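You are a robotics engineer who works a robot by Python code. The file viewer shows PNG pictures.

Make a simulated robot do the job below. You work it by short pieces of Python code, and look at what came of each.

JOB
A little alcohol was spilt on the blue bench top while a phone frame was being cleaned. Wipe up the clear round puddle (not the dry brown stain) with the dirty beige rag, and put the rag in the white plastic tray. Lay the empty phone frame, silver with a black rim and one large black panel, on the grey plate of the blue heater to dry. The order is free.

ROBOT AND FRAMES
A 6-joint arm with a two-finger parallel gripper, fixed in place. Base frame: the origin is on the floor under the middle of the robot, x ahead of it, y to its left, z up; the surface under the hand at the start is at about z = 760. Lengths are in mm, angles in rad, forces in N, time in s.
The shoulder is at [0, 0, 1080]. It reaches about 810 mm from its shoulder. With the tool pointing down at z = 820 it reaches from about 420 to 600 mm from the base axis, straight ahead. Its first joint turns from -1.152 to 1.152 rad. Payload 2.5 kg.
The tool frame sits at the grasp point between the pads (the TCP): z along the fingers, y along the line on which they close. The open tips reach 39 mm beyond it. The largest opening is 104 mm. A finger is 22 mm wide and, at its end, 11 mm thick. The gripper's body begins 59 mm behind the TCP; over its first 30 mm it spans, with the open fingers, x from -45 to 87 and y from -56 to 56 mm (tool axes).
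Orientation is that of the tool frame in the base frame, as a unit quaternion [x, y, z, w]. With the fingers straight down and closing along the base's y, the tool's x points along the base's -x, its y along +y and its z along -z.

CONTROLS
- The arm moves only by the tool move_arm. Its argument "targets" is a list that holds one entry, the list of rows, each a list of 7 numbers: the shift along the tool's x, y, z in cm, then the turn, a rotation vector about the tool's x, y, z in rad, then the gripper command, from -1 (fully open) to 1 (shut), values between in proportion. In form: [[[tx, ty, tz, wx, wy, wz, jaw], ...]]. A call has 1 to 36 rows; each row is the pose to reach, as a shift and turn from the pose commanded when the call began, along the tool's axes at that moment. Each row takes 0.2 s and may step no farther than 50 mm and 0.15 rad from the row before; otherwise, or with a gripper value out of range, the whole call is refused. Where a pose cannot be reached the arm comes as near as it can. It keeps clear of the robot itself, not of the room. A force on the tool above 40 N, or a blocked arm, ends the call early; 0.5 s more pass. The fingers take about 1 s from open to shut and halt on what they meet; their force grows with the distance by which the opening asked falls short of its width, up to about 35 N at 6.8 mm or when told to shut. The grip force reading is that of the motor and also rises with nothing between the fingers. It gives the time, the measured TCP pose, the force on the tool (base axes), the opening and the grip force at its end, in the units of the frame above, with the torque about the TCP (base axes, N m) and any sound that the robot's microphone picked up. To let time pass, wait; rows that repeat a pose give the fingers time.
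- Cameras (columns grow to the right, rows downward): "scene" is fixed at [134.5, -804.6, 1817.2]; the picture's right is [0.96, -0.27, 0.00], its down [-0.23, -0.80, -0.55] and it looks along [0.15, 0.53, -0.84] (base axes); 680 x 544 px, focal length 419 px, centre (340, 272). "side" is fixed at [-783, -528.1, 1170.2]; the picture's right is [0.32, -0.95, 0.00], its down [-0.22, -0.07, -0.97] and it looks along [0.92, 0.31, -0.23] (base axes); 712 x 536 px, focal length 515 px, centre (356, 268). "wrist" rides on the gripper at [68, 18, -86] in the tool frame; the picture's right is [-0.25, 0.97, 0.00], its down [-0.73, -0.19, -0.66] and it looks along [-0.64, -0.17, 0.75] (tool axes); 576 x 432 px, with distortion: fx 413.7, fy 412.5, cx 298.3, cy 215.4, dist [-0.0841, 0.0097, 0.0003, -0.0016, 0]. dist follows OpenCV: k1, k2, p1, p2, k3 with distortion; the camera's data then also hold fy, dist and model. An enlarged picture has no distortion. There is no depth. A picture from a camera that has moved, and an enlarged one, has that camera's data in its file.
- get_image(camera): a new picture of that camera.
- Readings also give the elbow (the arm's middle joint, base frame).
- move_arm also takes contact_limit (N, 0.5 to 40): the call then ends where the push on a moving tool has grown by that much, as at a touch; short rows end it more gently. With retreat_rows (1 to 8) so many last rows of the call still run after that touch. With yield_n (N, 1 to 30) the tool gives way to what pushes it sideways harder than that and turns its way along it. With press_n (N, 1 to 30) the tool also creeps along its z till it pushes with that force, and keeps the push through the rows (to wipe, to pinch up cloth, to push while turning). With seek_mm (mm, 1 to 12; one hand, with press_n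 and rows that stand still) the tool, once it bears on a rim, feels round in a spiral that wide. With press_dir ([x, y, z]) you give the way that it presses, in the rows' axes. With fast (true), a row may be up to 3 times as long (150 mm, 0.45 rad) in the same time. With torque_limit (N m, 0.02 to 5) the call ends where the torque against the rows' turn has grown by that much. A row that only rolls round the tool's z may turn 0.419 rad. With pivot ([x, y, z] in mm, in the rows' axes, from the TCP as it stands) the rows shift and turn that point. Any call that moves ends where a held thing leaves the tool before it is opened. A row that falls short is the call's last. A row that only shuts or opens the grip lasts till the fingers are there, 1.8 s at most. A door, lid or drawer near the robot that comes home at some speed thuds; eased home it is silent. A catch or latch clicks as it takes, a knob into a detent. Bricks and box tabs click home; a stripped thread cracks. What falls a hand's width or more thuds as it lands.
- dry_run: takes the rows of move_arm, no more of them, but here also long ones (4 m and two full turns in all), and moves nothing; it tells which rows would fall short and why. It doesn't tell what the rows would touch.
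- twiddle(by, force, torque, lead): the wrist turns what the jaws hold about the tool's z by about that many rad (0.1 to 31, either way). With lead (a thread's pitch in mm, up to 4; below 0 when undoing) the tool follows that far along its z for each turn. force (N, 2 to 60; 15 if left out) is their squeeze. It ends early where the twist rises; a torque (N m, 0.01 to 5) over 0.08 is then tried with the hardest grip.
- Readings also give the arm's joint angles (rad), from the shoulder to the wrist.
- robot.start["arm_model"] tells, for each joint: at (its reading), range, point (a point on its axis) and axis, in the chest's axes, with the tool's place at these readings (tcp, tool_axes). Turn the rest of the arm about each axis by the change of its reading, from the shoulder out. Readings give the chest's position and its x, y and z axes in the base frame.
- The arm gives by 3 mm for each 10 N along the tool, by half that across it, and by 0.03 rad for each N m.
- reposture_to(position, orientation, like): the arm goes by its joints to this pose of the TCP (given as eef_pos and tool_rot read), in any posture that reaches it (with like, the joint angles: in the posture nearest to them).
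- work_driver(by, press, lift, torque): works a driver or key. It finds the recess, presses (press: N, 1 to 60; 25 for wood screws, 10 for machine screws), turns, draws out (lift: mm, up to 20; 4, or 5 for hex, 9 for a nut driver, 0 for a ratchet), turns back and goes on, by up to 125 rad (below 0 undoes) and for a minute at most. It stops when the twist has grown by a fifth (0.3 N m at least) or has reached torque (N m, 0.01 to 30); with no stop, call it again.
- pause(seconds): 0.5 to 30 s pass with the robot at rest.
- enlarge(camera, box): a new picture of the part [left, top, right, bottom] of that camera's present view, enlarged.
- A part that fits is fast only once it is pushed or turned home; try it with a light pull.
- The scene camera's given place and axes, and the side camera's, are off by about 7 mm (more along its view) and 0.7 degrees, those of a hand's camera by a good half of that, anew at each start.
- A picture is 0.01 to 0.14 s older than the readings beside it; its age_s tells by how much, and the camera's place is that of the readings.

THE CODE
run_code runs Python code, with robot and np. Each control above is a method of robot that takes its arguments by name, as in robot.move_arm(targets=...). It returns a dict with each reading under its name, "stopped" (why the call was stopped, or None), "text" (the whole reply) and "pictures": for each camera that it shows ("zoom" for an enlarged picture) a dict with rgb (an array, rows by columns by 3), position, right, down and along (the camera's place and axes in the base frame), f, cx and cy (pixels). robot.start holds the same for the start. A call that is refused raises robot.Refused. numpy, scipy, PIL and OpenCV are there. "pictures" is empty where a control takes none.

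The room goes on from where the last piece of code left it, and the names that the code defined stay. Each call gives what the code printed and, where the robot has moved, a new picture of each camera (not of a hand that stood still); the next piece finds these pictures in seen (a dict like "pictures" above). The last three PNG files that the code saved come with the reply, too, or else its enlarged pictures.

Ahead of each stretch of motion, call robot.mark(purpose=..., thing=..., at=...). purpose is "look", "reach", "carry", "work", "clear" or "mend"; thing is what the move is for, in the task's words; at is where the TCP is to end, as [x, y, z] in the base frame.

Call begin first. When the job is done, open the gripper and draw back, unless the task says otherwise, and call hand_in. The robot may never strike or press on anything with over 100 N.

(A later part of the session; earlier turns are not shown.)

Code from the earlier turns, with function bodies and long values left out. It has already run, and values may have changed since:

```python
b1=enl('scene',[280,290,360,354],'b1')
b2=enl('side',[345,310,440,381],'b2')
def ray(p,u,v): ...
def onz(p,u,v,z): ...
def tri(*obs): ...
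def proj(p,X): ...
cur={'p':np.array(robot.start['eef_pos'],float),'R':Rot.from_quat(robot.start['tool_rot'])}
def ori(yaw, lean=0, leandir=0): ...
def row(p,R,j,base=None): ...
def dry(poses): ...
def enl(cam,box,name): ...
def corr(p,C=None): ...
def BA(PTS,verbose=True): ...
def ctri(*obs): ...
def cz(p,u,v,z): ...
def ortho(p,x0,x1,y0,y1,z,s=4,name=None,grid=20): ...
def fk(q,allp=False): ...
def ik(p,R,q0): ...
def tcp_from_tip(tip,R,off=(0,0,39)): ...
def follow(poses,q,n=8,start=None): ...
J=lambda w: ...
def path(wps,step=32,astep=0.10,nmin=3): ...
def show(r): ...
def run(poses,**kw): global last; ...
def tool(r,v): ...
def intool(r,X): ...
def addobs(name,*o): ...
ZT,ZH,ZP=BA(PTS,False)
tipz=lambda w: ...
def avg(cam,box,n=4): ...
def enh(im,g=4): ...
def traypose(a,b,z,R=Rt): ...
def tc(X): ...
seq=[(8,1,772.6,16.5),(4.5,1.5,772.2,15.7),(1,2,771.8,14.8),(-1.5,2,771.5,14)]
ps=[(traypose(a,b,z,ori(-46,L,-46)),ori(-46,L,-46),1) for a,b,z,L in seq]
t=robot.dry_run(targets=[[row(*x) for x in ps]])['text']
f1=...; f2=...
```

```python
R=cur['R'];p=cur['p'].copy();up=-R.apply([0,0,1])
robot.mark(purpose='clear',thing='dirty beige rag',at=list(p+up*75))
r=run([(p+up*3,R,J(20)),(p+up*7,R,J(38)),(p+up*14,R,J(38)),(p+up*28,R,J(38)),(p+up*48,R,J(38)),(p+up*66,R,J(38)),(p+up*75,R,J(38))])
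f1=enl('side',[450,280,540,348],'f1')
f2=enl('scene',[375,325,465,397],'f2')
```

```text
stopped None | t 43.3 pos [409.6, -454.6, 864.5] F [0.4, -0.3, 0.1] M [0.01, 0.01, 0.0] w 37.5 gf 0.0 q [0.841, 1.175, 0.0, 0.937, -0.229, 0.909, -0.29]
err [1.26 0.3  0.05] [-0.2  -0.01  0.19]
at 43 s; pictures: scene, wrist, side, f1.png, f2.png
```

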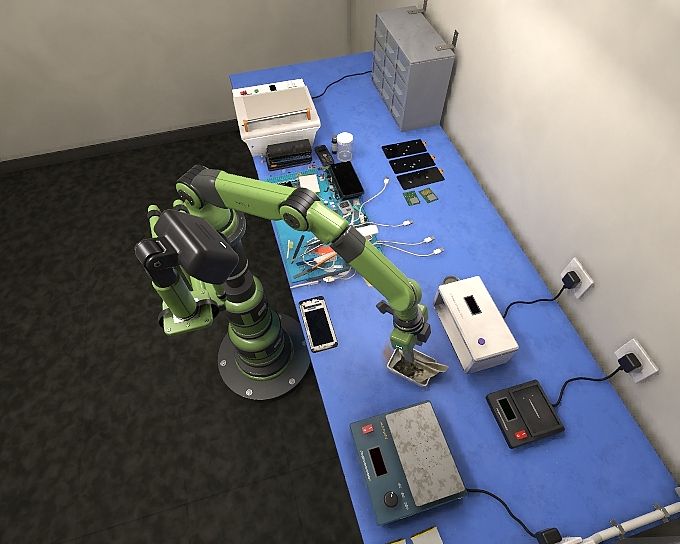

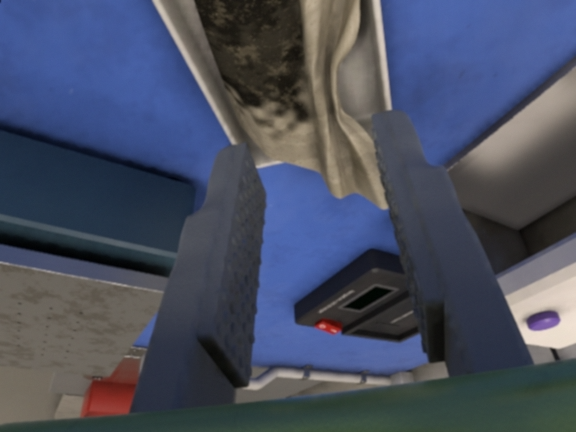

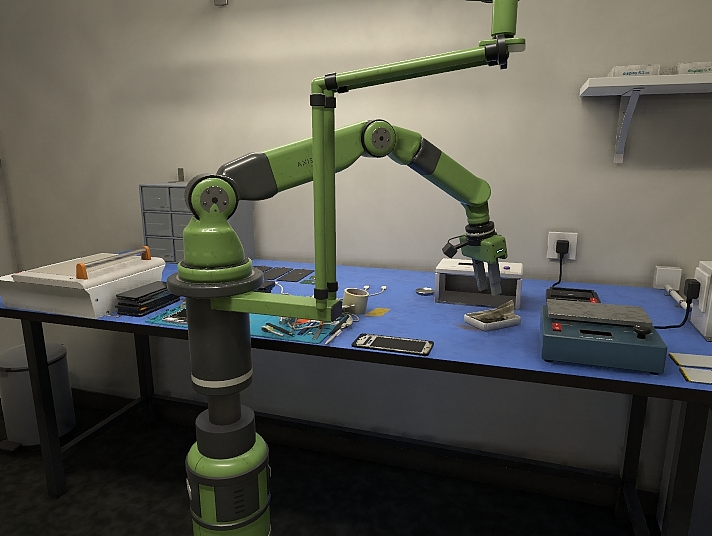

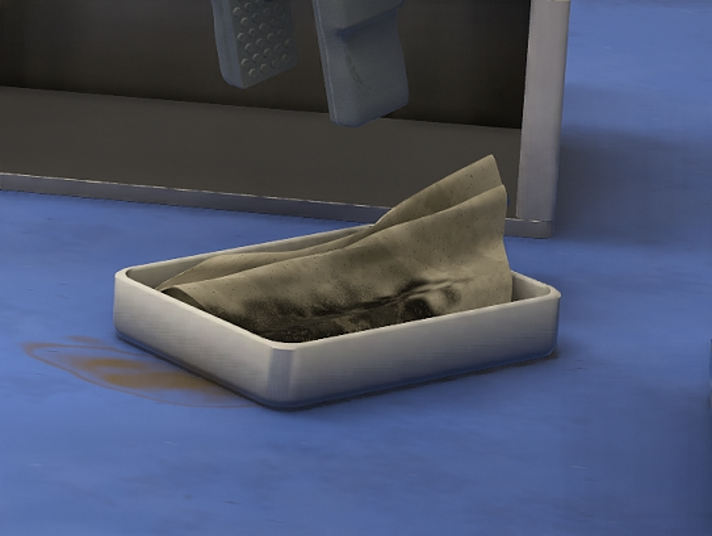

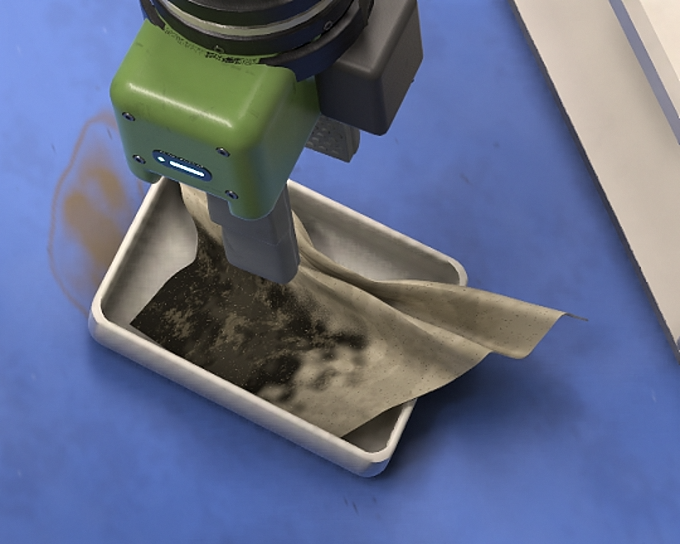

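```python
b1n=enl('scene',[280,290,360,354],'b1n')
im=ortho(b1n,150,280,-380,-180,766,4.5,'o2')
Rp=ori(90,48,-90)
def ppose(x,y,z,w,R=Rp): return tcp_from_tip([x,y,z],R,(-10.7,0,tipz(w)))
qn=np.array(last['joint angles'])
pre=ppose(210,-252,800,84)
ps=path([([320,-350,895],ori(22,22,-62),J(62)),(pre+[3,-12,30],ori(86,46,-89),J(84)),(pre,Rp,J(84))],step=30,astep=0.125);print(len(ps))
q=qn
for p,R,j in ps:
    q,e=ik(p,R,q);print(p,q,round(e,1))
for off in (24,30):
    follow([(ppose(210,-280+off,761,74),Rp),(ppose(220,-300+off,820,74),Rp),(ppose(280,-440+off,870,74),Rp),(ppose(346,-677+off,860,74),Rp),(ppose(346,-677+off,835,74),Rp)],q)
print(robot.dry_run(targets=[[row(*x) for x in ps]+[row(ppose(*a,74),Rp,1) for a in ((210,-250,761),(220,-270,820),(280,-410,870),(346,-647,860),(346,-647,834))]])['text'])
```

```text
23
[ 405.14 -450.72  866.79] [ 0.84  1.15  0.    0.99 -0.23  0.89 -0.32] 0.0
[ 398.67 -442.37  871.18] [ 0.83  1.1   0.    1.08 -0.23  0.83 -0.37] 0.0
[ 390.13 -431.55  876.33] [ 0.83  1.04  0.    1.19 -0.24  0.75 -0.44] 0.0
[ 381.46 -420.79  880.86] [ 0.82  0.99  0.    1.3  -0.26  0.68 -0.51] 0.0
[ 372.65 -410.08  884.76] [ 0.81  0.94  0.    1.4  -0.28  0.61 -0.57] 0.0
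[ 363.71 -399.41  888.04] [ 0.8   0.89  0.    1.49 -0.3   0.54 -0.62] 0.0
[ 354.64 -388.8   890.68] [ 0.8   0.85  0.    1.58 -0.34  0.47 -0.67] 0.0
[ 345.44 -378.23  892.7 ] [ 0.79  0.81  0.    1.67 -0.38  0.4  -0.7 ] 0.0
[ 336.11 -367.72  894.09] [ 0.79  0.78  0.    1.75 -0.45  0.34 -0.71] 0.0
[ 326.66 -357.26  894.85] [ 0.78  0.75  0.    1.83 -0.56  0.27 -0.69] 0.0
[ 317.02 -346.86  894.98] [ 0.77  0.72  0.    1.91 -0.77  0.23 -0.56] 0.0
[ 306.32 -336.6   894.6 ] [ 0.75  0.7   0.    1.97 -1.11  0.25 -0.33] 0.0
[ 294.6  -326.46  893.7 ] [ 0.72  0.68  0.    2.04 -1.4   0.29 -0.14] 0.0
[ 282.26 -316.43  892.23] [ 0.69  0.67  0.    2.1  -1.65  0.35 -0.01] 0.0
[ 269.72 -306.44  890.15] [ 0.67  0.67  0.    2.17 -1.85  0.43  0.08] 0.0
[ 257.38 -296.47  887.4 ] [ 0.64  0.67  0.    2.25 -2.01  0.51  0.13] 0.0
[ 245.67 -286.47  883.94] [ 0.61  0.68  0.    2.31 -2.15  0.61  0.15] 0.0
[ 234.98 -276.41  879.72] [ 0.57  0.7   0.    2.38 -2.26  0.72  0.15] 0.0
[ 225.73 -266.24  874.69] [ 0.53  0.74  0.    2.43 -2.35  0.84  0.13] 0.0
[ 218.33 -255.93  868.79] [ 0.48  0.79  0.    2.48 -2.42  0.95  0.1 ] 0.0
[ 213.2  -245.44  862.  ] [ 0.43  0.85  0.    2.52 -2.47  1.07  0.06] 0.0
[ 210.84 -237.11  844.21] [ 0.38  0.94  0.    2.51 -2.49  1.14  0.07] 0.0
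[ 210.   -232.88  831.61] [ 0.36  1.    0.    2.5  -2.49  1.18  0.08] 0.0
[ 210.   -238.23  791.39] [ 0.38  1.15  0.    2.42 -2.56  1.24  0.12] err 0.0 worst 0.0
[ 220.   -258.23  850.39] [ 0.44  0.91  0.    2.46 -2.47  1.12 -0.05] err 0.0 worst 0.0
[ 280.   -398.23  900.39] [ 0.72  0.81  0.    2.   -2.18  0.77 -0.61] err 0.0 worst 0.0
[ 346.   -635.23  890.39] [ 0.95  1.42  0.    0.52 -1.01  0.74 -2.17] err 0.0 worst 0.0
[ 346.   -635.23  865.39] [ 0.95  1.49  0.    0.47 -1.02  0.73 -2.16] err 0.0 worst 0.0
[ 210.   -232.23  791.39] [ 0.35  1.15  0.    2.42 -2.55  1.23  0.13] err 0.0 worst 0.0
[ 220.   -252.23  850.39] [ 0.42  0.91  0.    2.47 -2.46  1.12 -0.03] err 0.0 worst 0.0
[ 280.   -392.23  900.39] [ 0.7   0.81  0.    2.02 -2.19  0.78 -0.6 ] err 0.0 worst 0.0
[ 346.   -629.23  890.39] [ 0.94  1.38  0.    0.61 -1.05  0.71 -2.1 ] err 0.0 worst 0.0
[ 346.   -629.23  865.39] [ 0.94  1.44  0.    0.56 -1.07  0.69 -2.07] err 0.0 worst 0.0
every row is in reach
at 43 s; pictures: scene, wrist, side, b1n.png, o2.png
```

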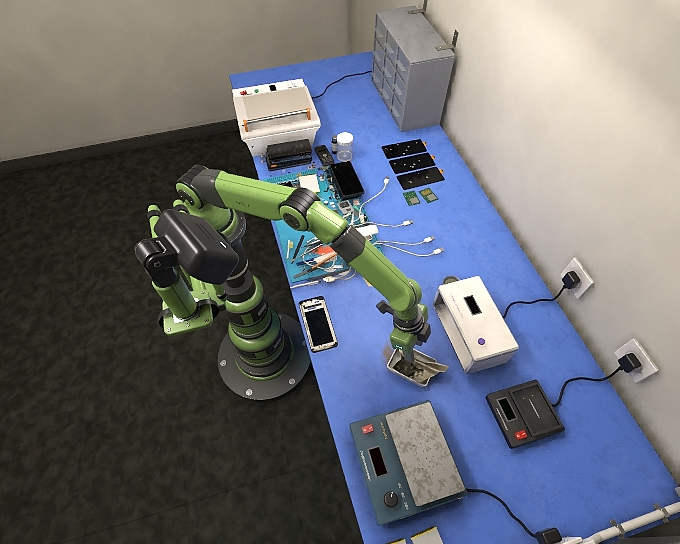

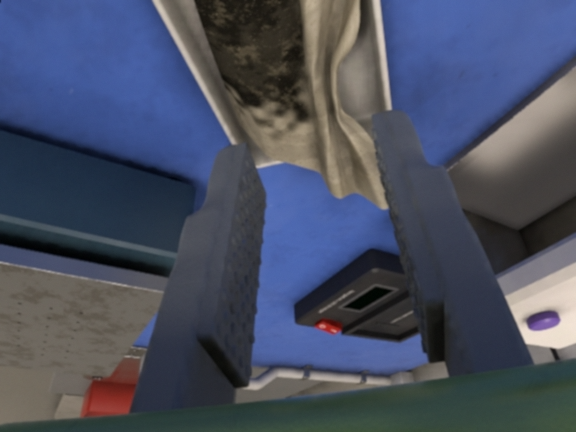

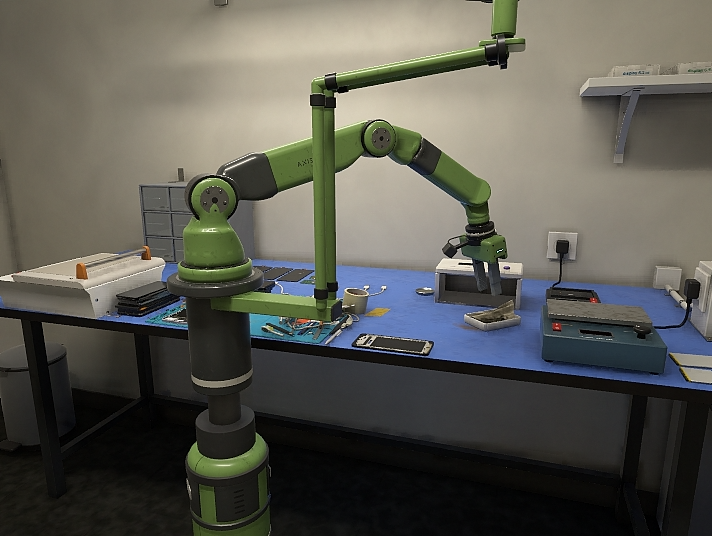

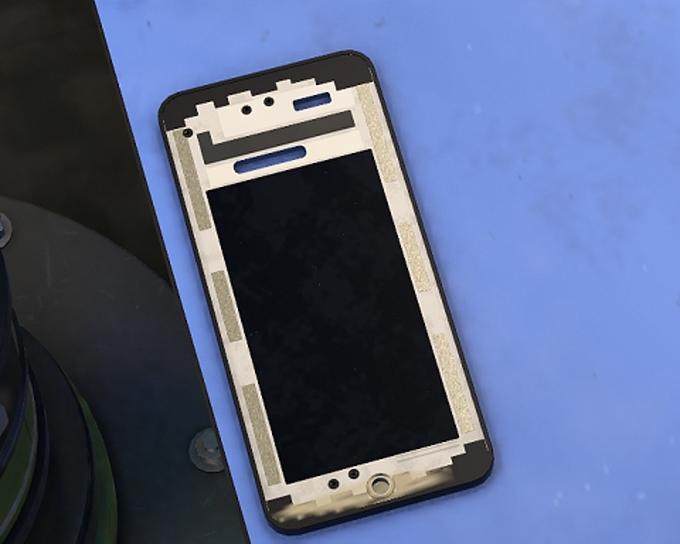

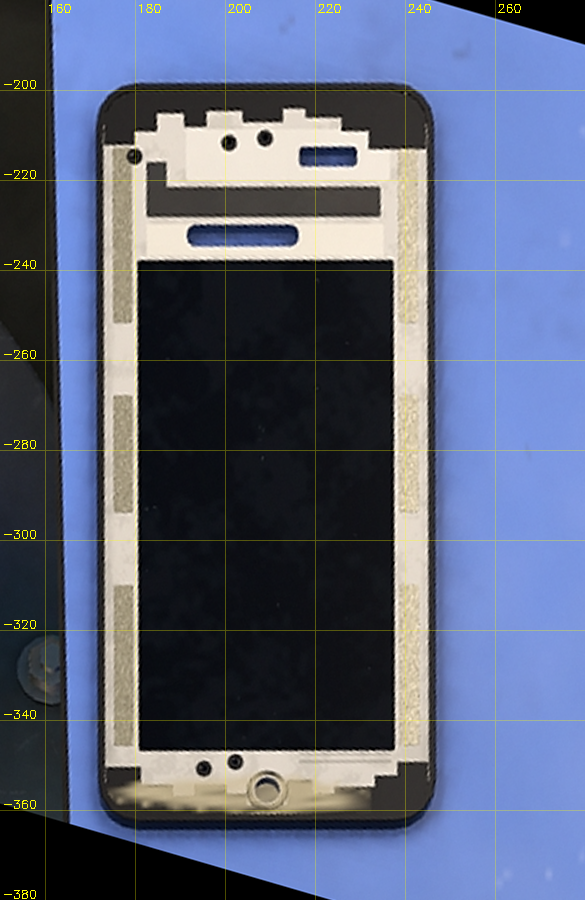

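```python
pre=ppose(209.2,-254,786,84)
ps=path([([315,-355,890],ori(22,24,-85),J(62)),(pre+[3,-12,30],ori(86,46,-89),J(84)),(pre,Rp,J(84))],step=30,astep=0.125)
q=qn;Qs=[]
for p,R,j in ps: q,e=ik(p,R,q);Qs.append(q)
print(len(ps),np.abs(np.diff(Qs,axis=0)).max(0))
t=robot.dry_run(targets=[[row(*x) for x in ps]])['text'];print(t)
if t.startswith('every'):
    robot.mark(purpose='reach',thing='empty phone frame',at=list(ppose(209.2,-254,760.7,84)))
    r=run(ps)
    f1=enl('side',[330,280,450,370],'f1')
    f2=enl('scene',[275,275,370,351],'f2')
```

```text
23 [0.05 0.09 0.   0.09 0.2  0.11 0.1 ]
every row is in reach
stopped None | t 48.5 pos [209.0, -234.5, 816.8] F [0.1, -0.4, -0.2] M [-0.03, 0.0, 0.0] w 85.0 gf 0.1 q [0.367, 1.065, 0.0, 2.468, -2.527, 1.204, 0.098]
err [-0.2   0.38 -0.81] [ 0.02  0.07 -0.03]
at 49 s; pictures: scene, wrist, side, f1.png, f2.png
```

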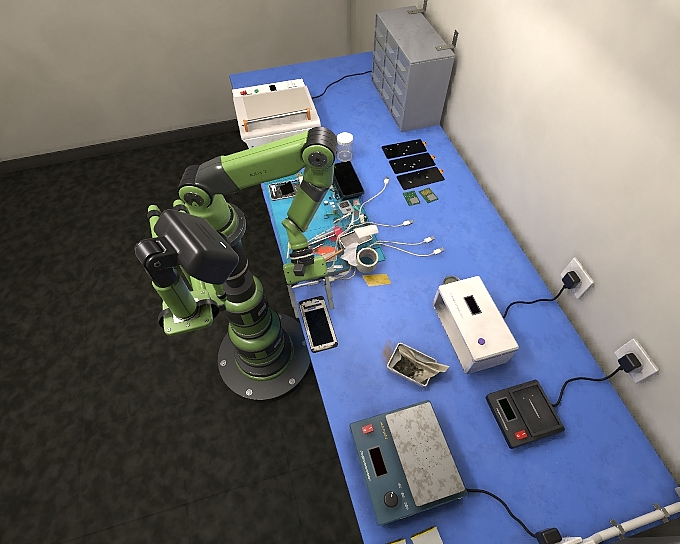

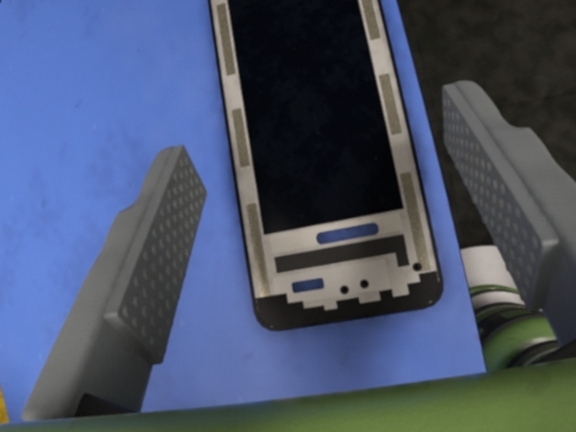

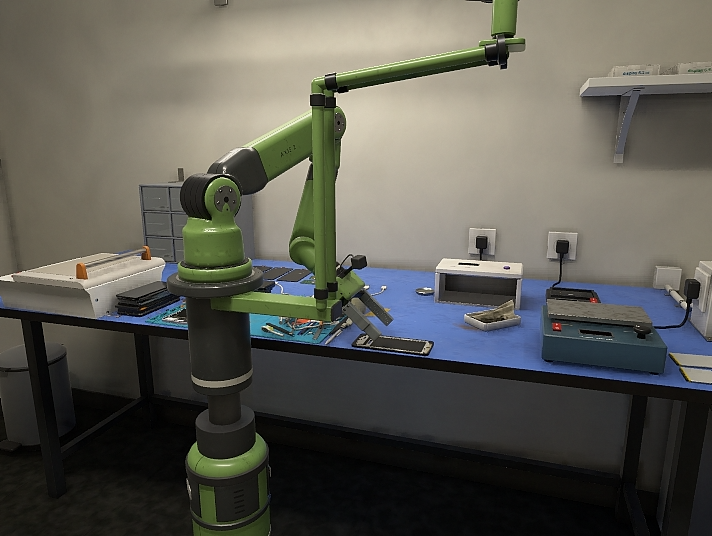

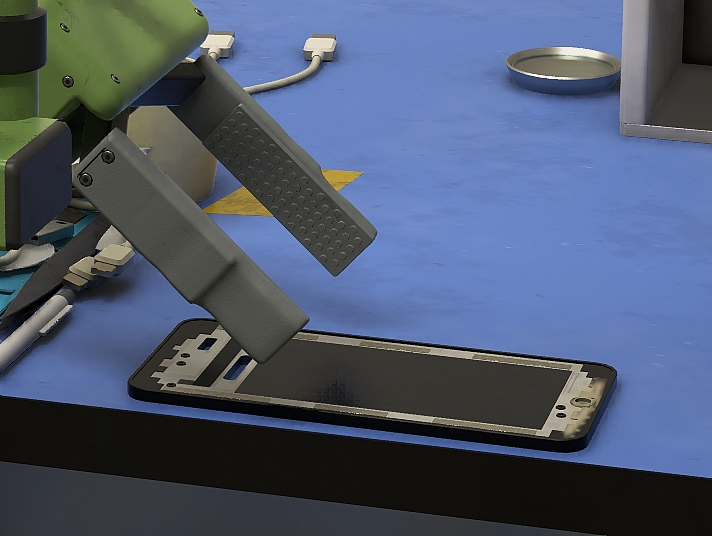

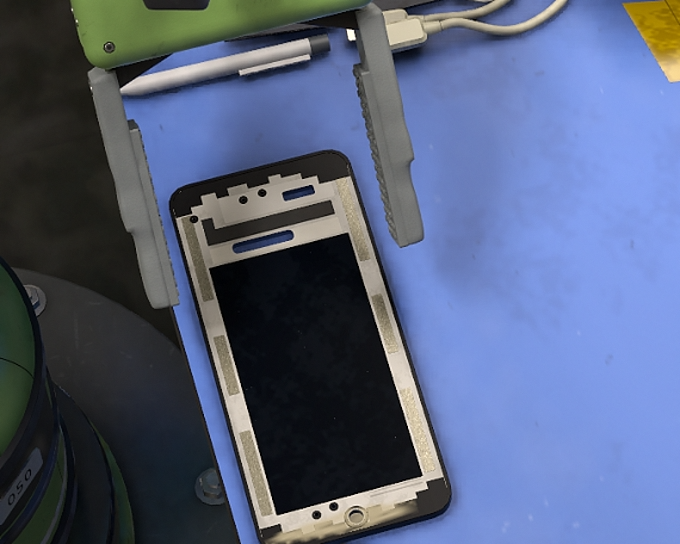

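```python
W3=dict(seen['wrist'],cam='wrist')
k1=enl('wrist',[220,150,470,338],'k1')
im=ortho(W3,140,280,-310,-180,766,5,'o1')
print(ctri((b1,188,132),(b2,104,262),(W3,417,266.5)),ctri((b1,246,110),(b2,116,235),(W3,364.5,283.5)),ctri((b1,268,101),(b2,121,225),(W3,344.5,289.5)))
print('plug',ctri((f2,404,30),(f1,114,252)),'pen end',ctri((f2,322,42),(f1,66,291)))
print('tip +x',ctri((f2,400,246),(f1,377,233),(W3,182,146)),tool(last,[10.7,-42.8,tipz(85)]))
print('tip -x',ctri((f2,179,303),(f1,310,319),(W3,444,86)),tool(last,[10.7,42.8,tipz(85)]))
print('low corner',ctri((f1,335,277),(W3,207,192)),tool(last,[-10.7,-42.8,tipz(85)]))
for v in ([-45,0,-59],[-45,0,-89],[-55,0,-89],[-11,0,-55]): print(v,tool(last,v)-[0,0,25])
```

```text
(array([ 179.96, -214.49,  764.89]), array([0.42, 0.26, 0.48])) (array([ 200.71, -211.46,  764.71]), array([0.25, 0.32, 0.48])) (array([ 208.69, -210.35,  764.73]), array([0.38, 0.32, 0.57]))
plug (array([ 282.82, -157.2 ,  773.68]), array([0.07, 0.07])) pen end (array([ 249.56, -149.62,  768.19]), array([0.19, 0.19]))
tip +x (array([ 251.1 , -269.24,  802.96]), array([0.07, 1.15, 1.16])) [ 251.76 -268.09  800.9 ]
tip -x (array([ 164.4 , -268.86,  801.39]), array([0.43, 0.33, 0.23])) [ 166.16 -268.04  801.01]
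low corner (array([ 250.57, -254.97,  785.24]), array([0.25, 0.25])) [ 251.75 -253.77  785.  ]
[-45, 0, -59] [ 209.05 -160.55  797.86]
[-45, 0, -89] [ 209.09 -138.26  817.94]
[-55, 0, -89] [ 209.08 -131.56  810.51]
[-11, 0, -55] [ 209.06 -186.28  820.44]
at 49 s; pictures: k1.png, o1.png
```

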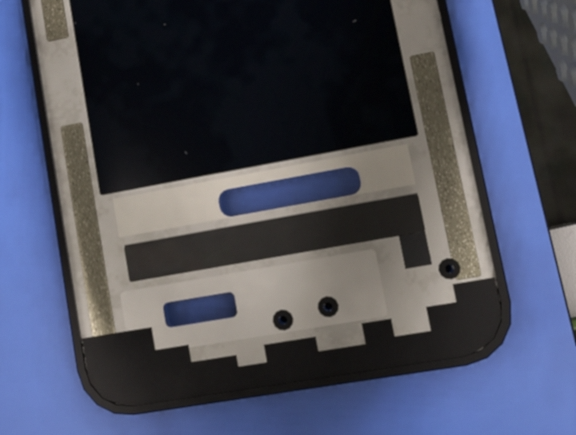

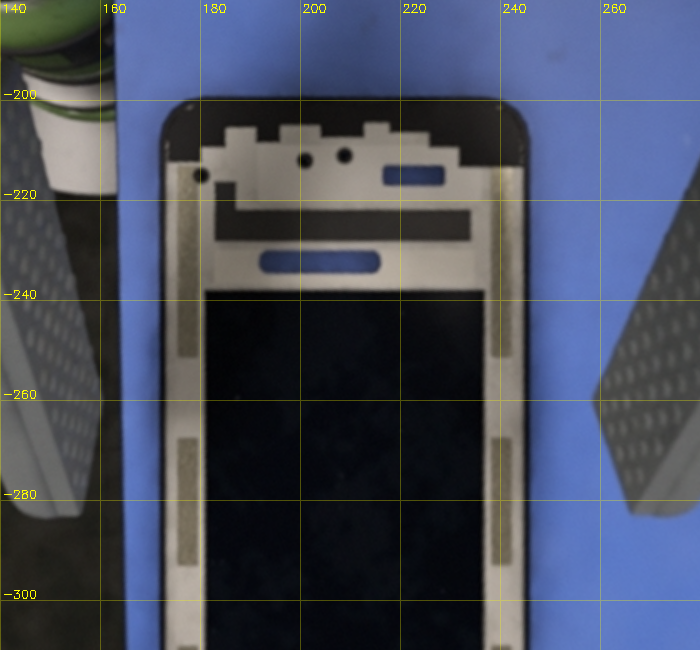

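```python
GX,GY=210.2,-254
robot.mark(purpose='reach',thing='empty phone frame',at=list(ppose(GX,GY,760.5,85)))
ps=[(ppose(GX,GY,z,85),Rp,J(84)) for z in (782,777,772,768,765,763,761.8,760.8,760,759.2,758.5)]
r=run(ps,contact_limit=3)
print(tool(last,[-10.7,42.8,tipz(85)]),tool(last,[-10.7,-42.8,tipz(85)]))
f1=enl('side',[340,305,420,365],'f1')
```

```text
time: 50.9
eef_pos: [210.3, -235.4, 792.5]
tool_rot: [-0.646, 0.647, -0.286, -0.287]
contact_force: [-0.8, 0.8, 1.1]
moment: [0.0, -0.01, 0.02]
grip_width: 85.0
finger_force: 0.0
joint angles: [0.361, 1.152, 0.0, 2.416, -2.546, 1.225, 0.126]
elbow: [291.1, -110.8, 1190.0]
joints allow a turn about the tool's z of: [2.793, -3.142]
chest position: [0.0, 0.0, 1079.0]
chest axes: [[1.0, 0.0, 0.0], [0.0, 1.0, 0.0], [0.0, 0.0, 1.0]]
stopped in row 10: the force on the tool changed by as much as was asked; the commanded pose now lies on the row's line, as far along as the tool got
[ 167.44 -254.46  760.73] [ 253.04 -254.62  760.67]
at 51 s; pictures: scene, wrist, side, f1.png
```

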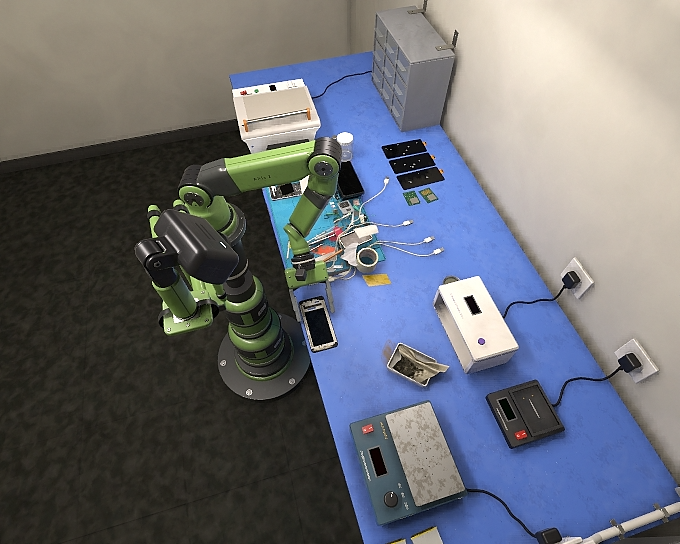

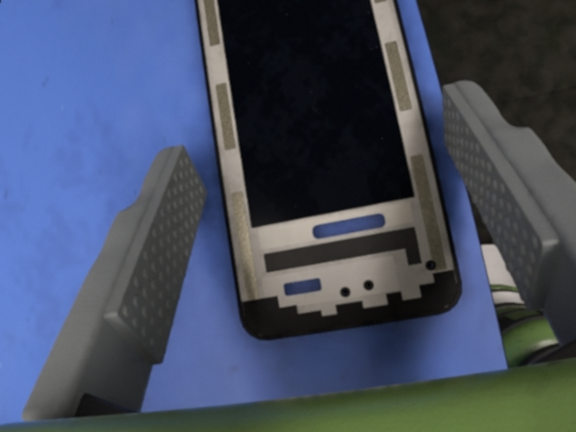

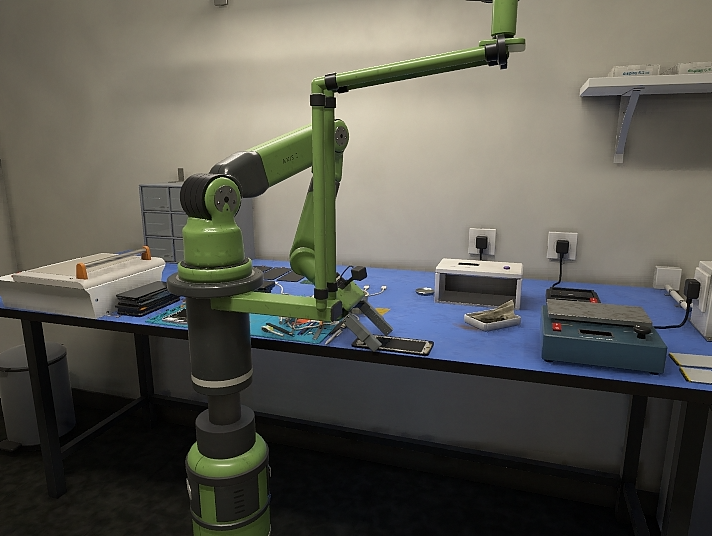

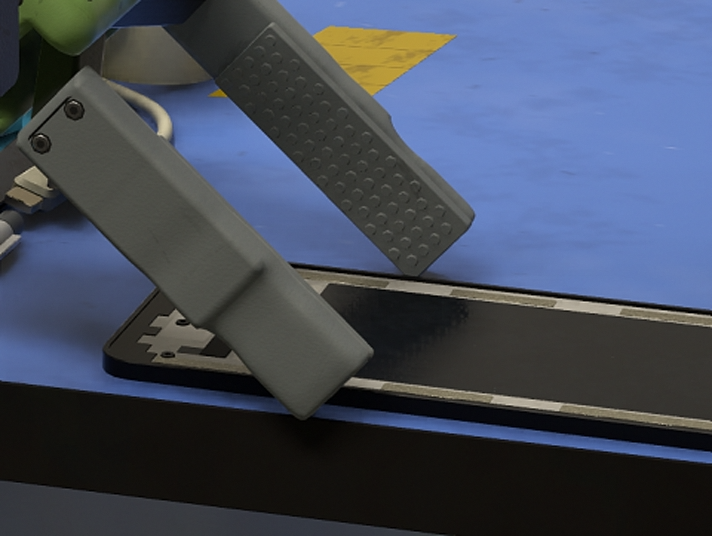

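```python
cur['R']=Rp;cur['p']=ppose(GX,GY,760.7,85);p=cur['p'].copy()
robot.mark(purpose='reach',thing='empty phone frame',at=list(p-[0,0,1]))
r=run([(p-[0,0,0.3],Rp,J(77)),(p-[0,0,1.0],Rp,J(68))])
w=last['grip_width'];print(tool(last,[-10.7,w/2,tipz(w)]),tool(last,[-10.7,-w/2,tipz(w)]))
rg=last
f1=enl('side',[340,305,440,380],'f1')
kg=enl('wrist',[160,60,500,360],'kg')
```

```text
stopped None | t 52.0 pos [210.3, -235.5, 792.3] F [0.7, -0.1, 2.4] M [0.01, 0.03, 0.02] w 74.9 gf 27.4 q [0.361, 1.154, 0.0, 2.416, -2.546, 1.229, 0.126]
err [ 0.1  -0.75  0.87] [ 0.02  0.01 -0.18]
[ 172.79 -253.26  761.8 ] [ 247.69 -253.5   761.79]
at 52 s; pictures: scene, wrist, side, f1.png, kg.png
```

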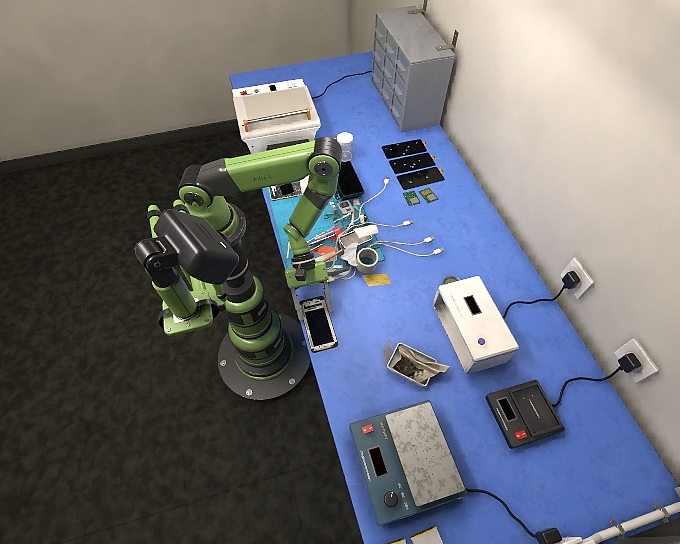

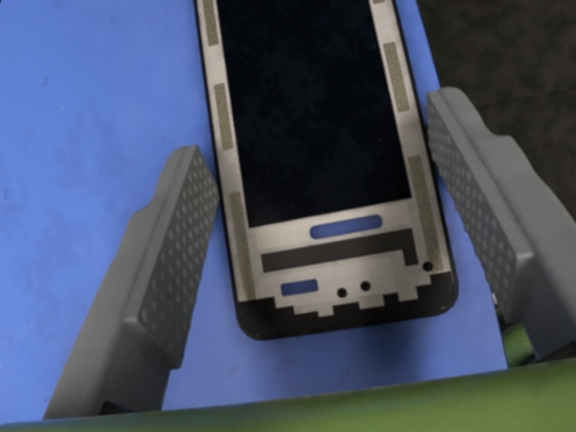

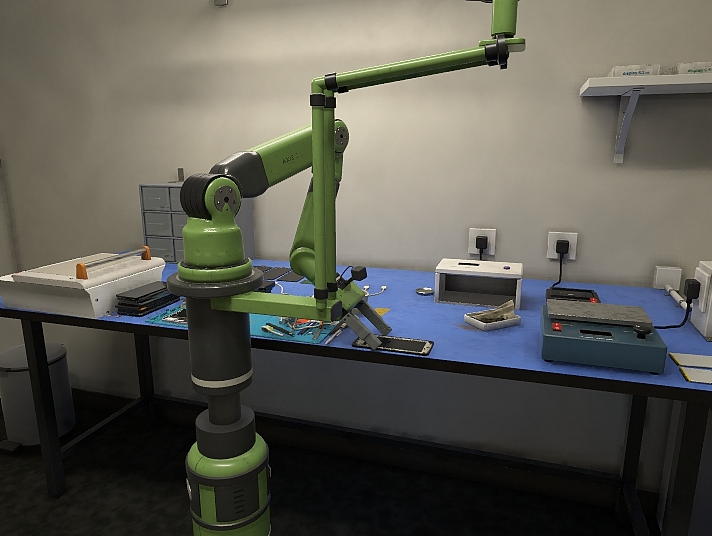

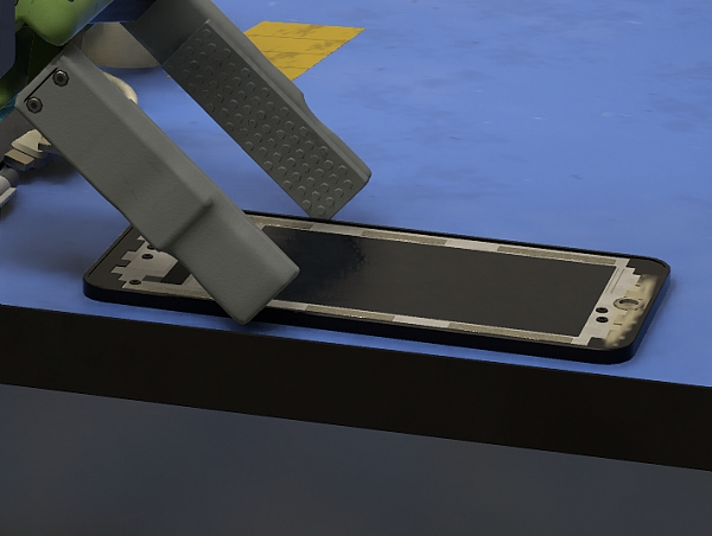

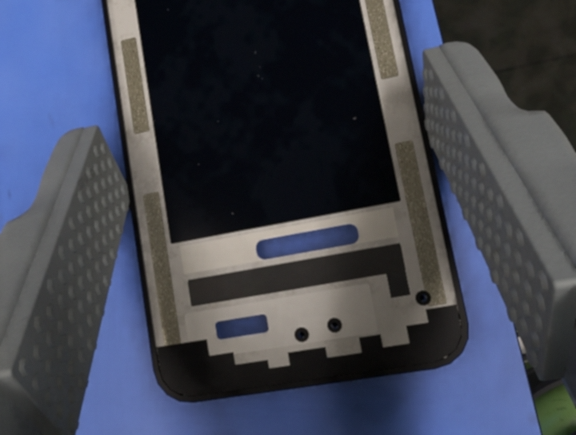

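```python
PG=np.array(rg['eef_pos']);PL=PG+[347-210.3,-677+280,ZH-ZT];print(PL)
robot.mark(purpose='carry',thing='empty phone frame',at=list(PL))
r=run([(PG+d,Rp,J(68)) for d in ([0,0,2],[0,0,7],[0.5,-1,15],[1.5,-3,24],[2,-5,30])])
f1=enl('side',[340,295,450,378],'f1')
k2=enl('wrist',[160,60,500,360],'k2')
```

```text
[ 347.   -632.5   866.56]
stopped None | t 53.3 pos [213.4, -239.8, 822.2] F [-0.7, -0.1, -1.8] M [0.04, 0.02, 0.05] w 74.9 gf 27.5 q [0.382, 1.031, 0.0, 2.461, -2.512, 1.18, 0.065]
err [ 1.1  0.7 -0.1] [ 0.27  0.05 -0.29]
at 53 s; pictures: scene, wrist, side, f1.png, k2.png
```

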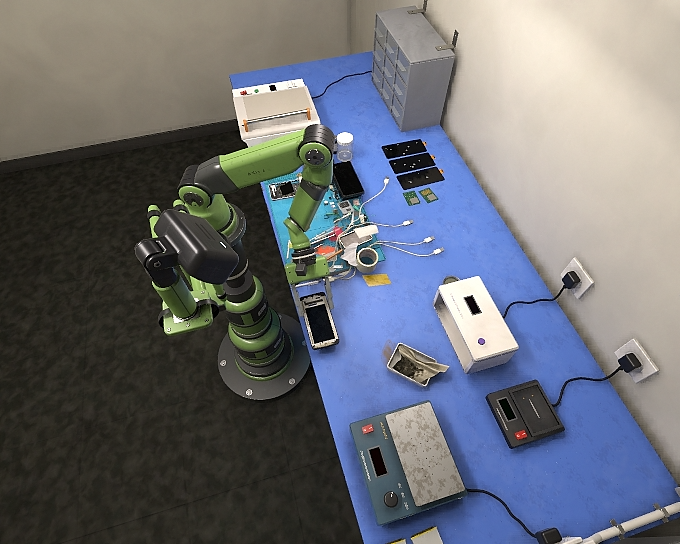

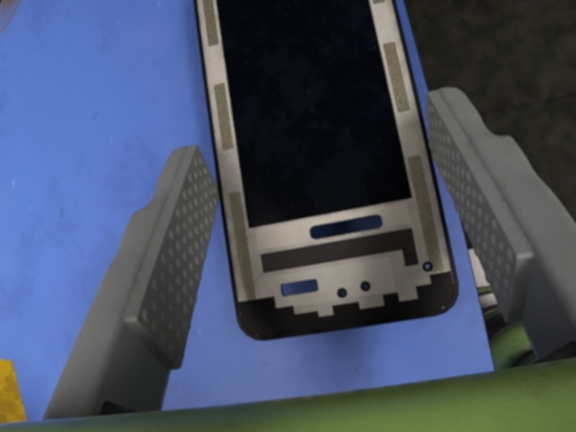

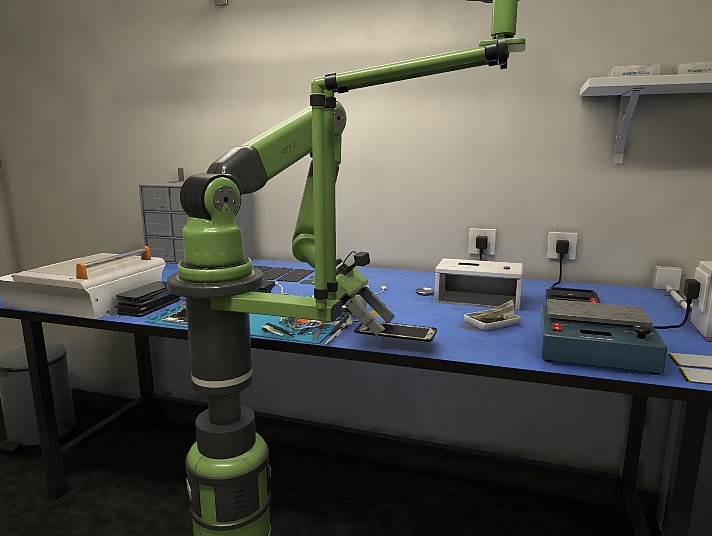

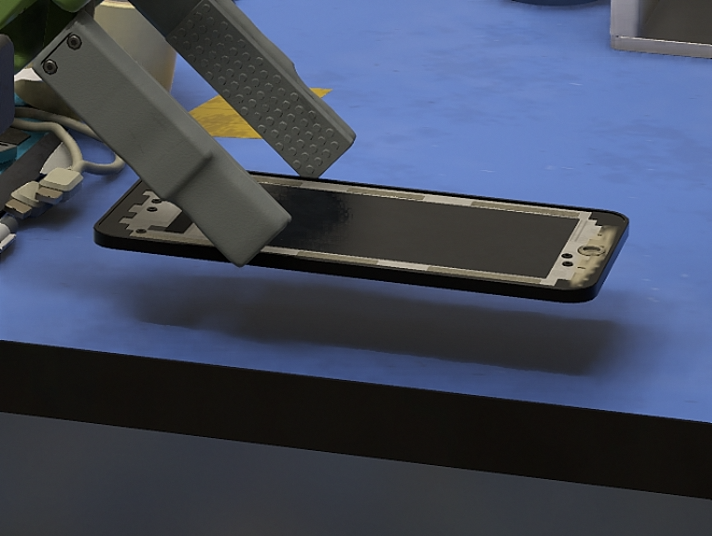

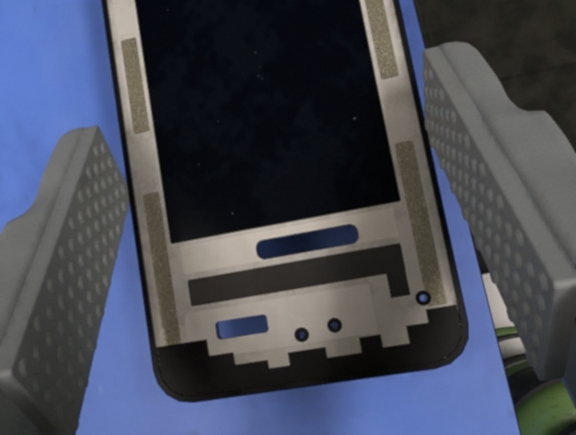

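```python
ps=path([([250,-335,888],Rp,J(68)),([305,-470,906],Rp,J(68)),([345,-612,898],Rp,J(68)),(PL+[0,0,13],Rp,J(68))],step=26);print(len(ps))
t=robot.dry_run(targets=[[row(*x) for x in ps]+[row(PL-[0,0,3],Rp,J(68))]])['text'];print(t)
if t.startswith('every'):
    robot.mark(purpose='carry',thing='empty phone frame',at=list(PL))
    r=run(ps)
    f1=enl('side',[535,255,675,360],'f1')
    f2=enl('scene',[345,380,495,520],'f2')
```

```text
20
every row is in reach
stopped None | t 57.7 pos [345.7, -631.0, 879.3] F [0.9, 0.4, 0.7] M [0.04, 0.02, 0.01] w 74.9 gf 27.1 q [0.942, 1.44, 0.0, 0.522, -1.028, 0.731, -2.142]
err [-1.3   1.5  -0.26] [ 0.27  0.05 -0.29]
at 58 s; pictures: scene, wrist, side, f1.png, f2.png
```

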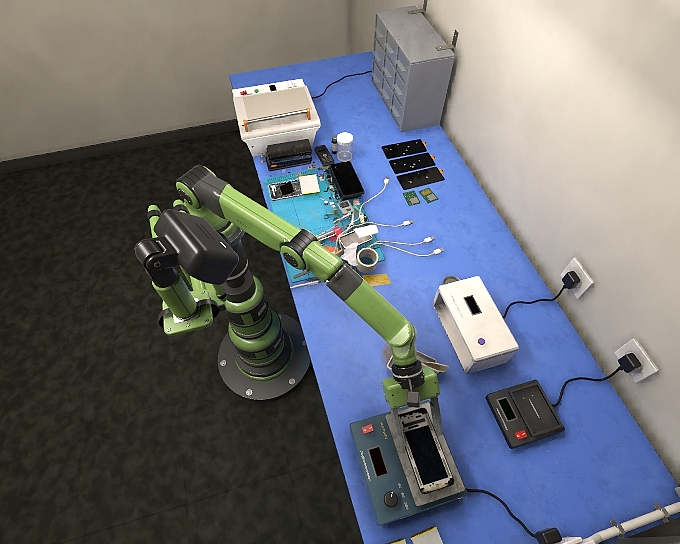

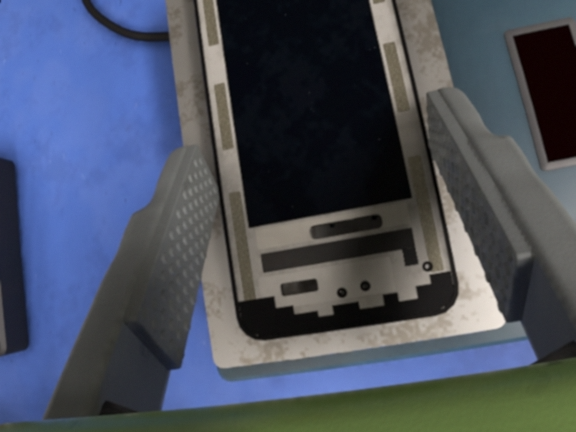

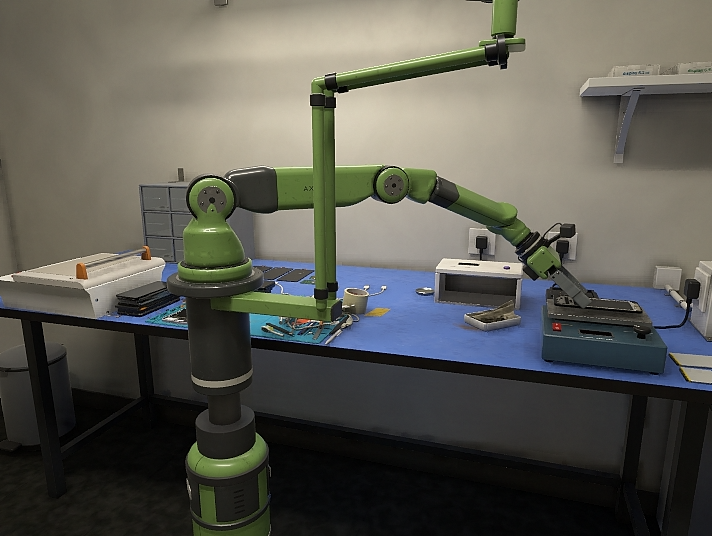

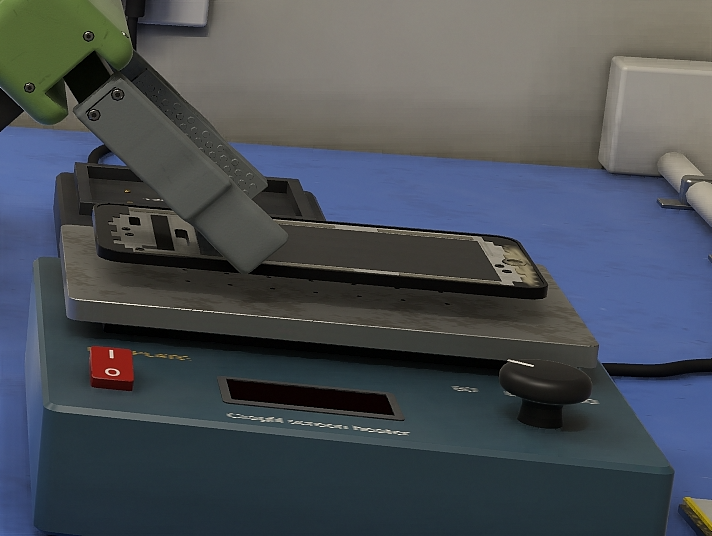

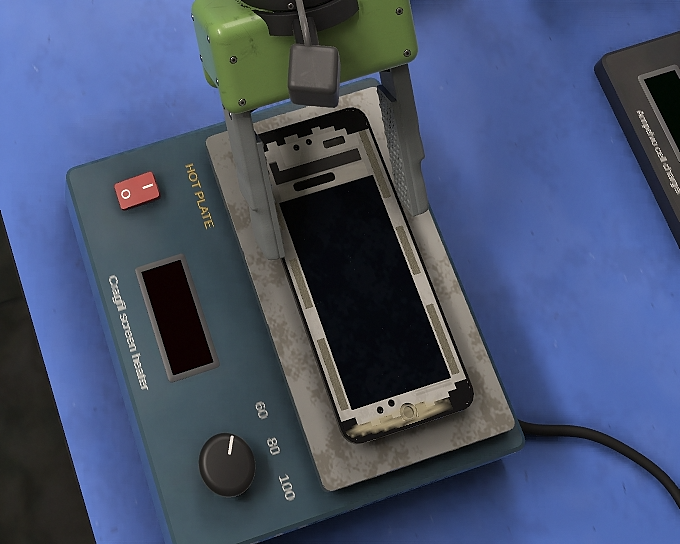

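```python
PL2=PL+[0.5,-1.5,0]
robot.mark(purpose='carry',thing='empty phone frame',at=list(PL2))
r=run([(PL2+[0,0,d],Rp,J(68)) for d in (9.5,6,3.5,2,1,0,-0.8,-1.6,-2.4,-3.2)],contact_limit=3)
f1=enl('side',[545,275,655,358],'f1')
```

```text
time: 60.0
eef_pos: [347.8, -633.0, 866.8]
tool_rot: [-0.646, 0.647, -0.287, -0.288]
contact_force: [0.8, 0.0, 0.4]
moment: [-0.04, -0.02, 0.01]
grip_width: 74.9
finger_force: 27.5
joint angles: [0.942, 1.485, 0.0, 0.464, -1.021, 0.738, -2.155]
elbow: [196.2, -269.2, 1082.5]
joints allow a turn about the tool's z of: [5.061, -0.873]
chest position: [0.0, 0.0, 1079.0]
chest axes: [[1.0, 0.0, 0.0], [0.0, 1.0, 0.0], [0.0, 0.0, 1.0]]
stopped in row 9: the force on the tool changed by as much as was asked; the commanded pose now lies on the row's line, as far along as the tool got
at 60 s; pictures: scene, wrist, side, f1.png
```

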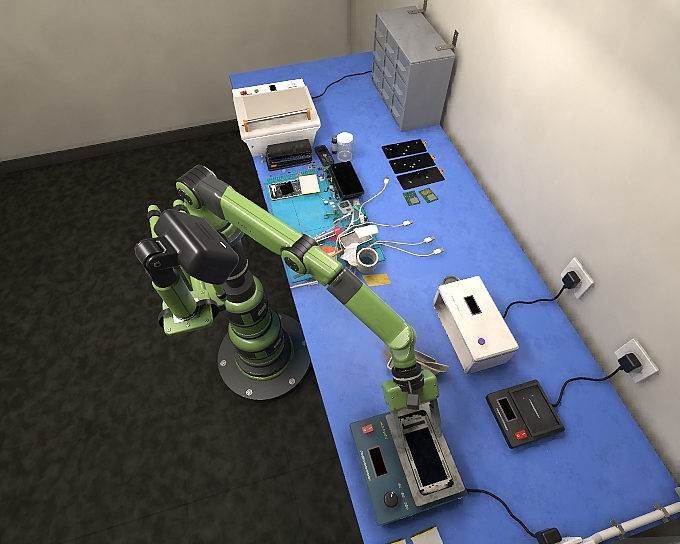

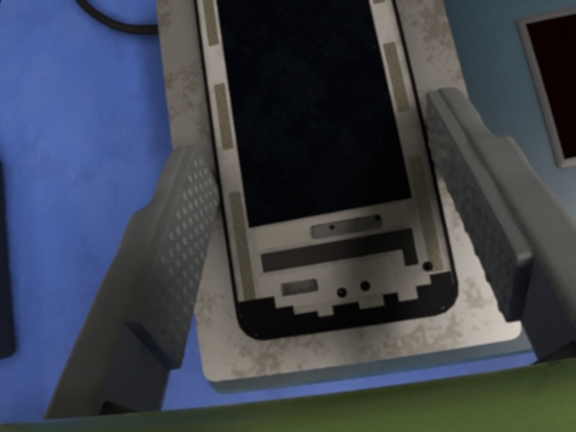

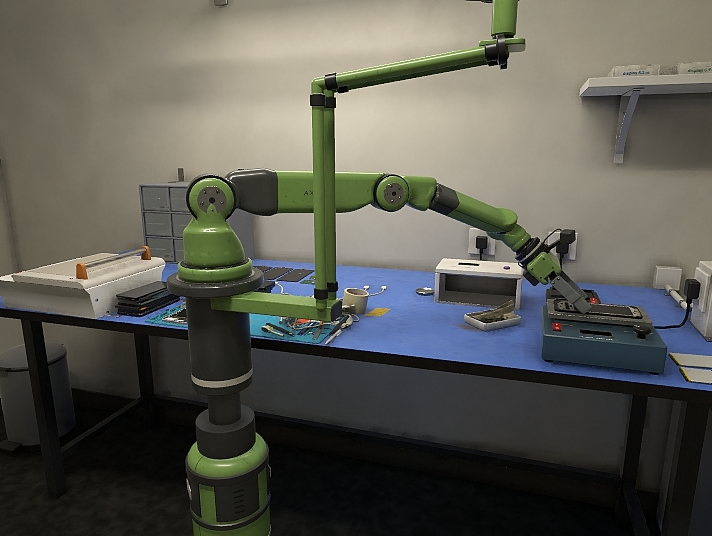

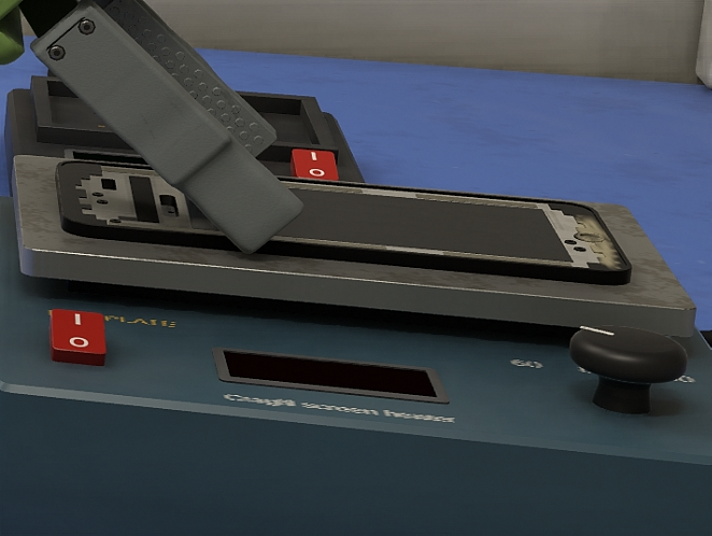

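```python
cur['R']=Rp;p=cur['p'].copy()
end=p+[-15,85,105]
robot.mark(purpose='clear',thing='empty phone frame',at=list(end))
ps=[(p,Rp,J(82))]+[(p+d,Rp,J(w)) for d,w in (([0,2,4],85),([0,8,14],92),([-2,22,33],104),([-6,42,57],104),([-10,62,80],104),([-13.5,77,97],104),([-15,85,105],104))]
r=run(ps)
f1=enl('side',[440,270,680,400],'f1')
f2=enl('scene',[345,380,495,520],'f2')
f3=enl('scene',[320,325,460,425],'f3')
```

```text
stopped None | t 62.3 pos [332.9, -549.8, 972.9] F [-0.4, 0.0, 0.7] M [0.03, 0.01, -0.04] w 103.6 gf 0.1 q [0.871, 0.948, 0.0, 1.26, -1.339, 0.635, -1.672]
err [ 0.1 -1.8  1.1] [ 0.02  0.01 -0.18]
at 62 s; pictures: scene, wrist, side, f1.png, f2.png, f3.png
```

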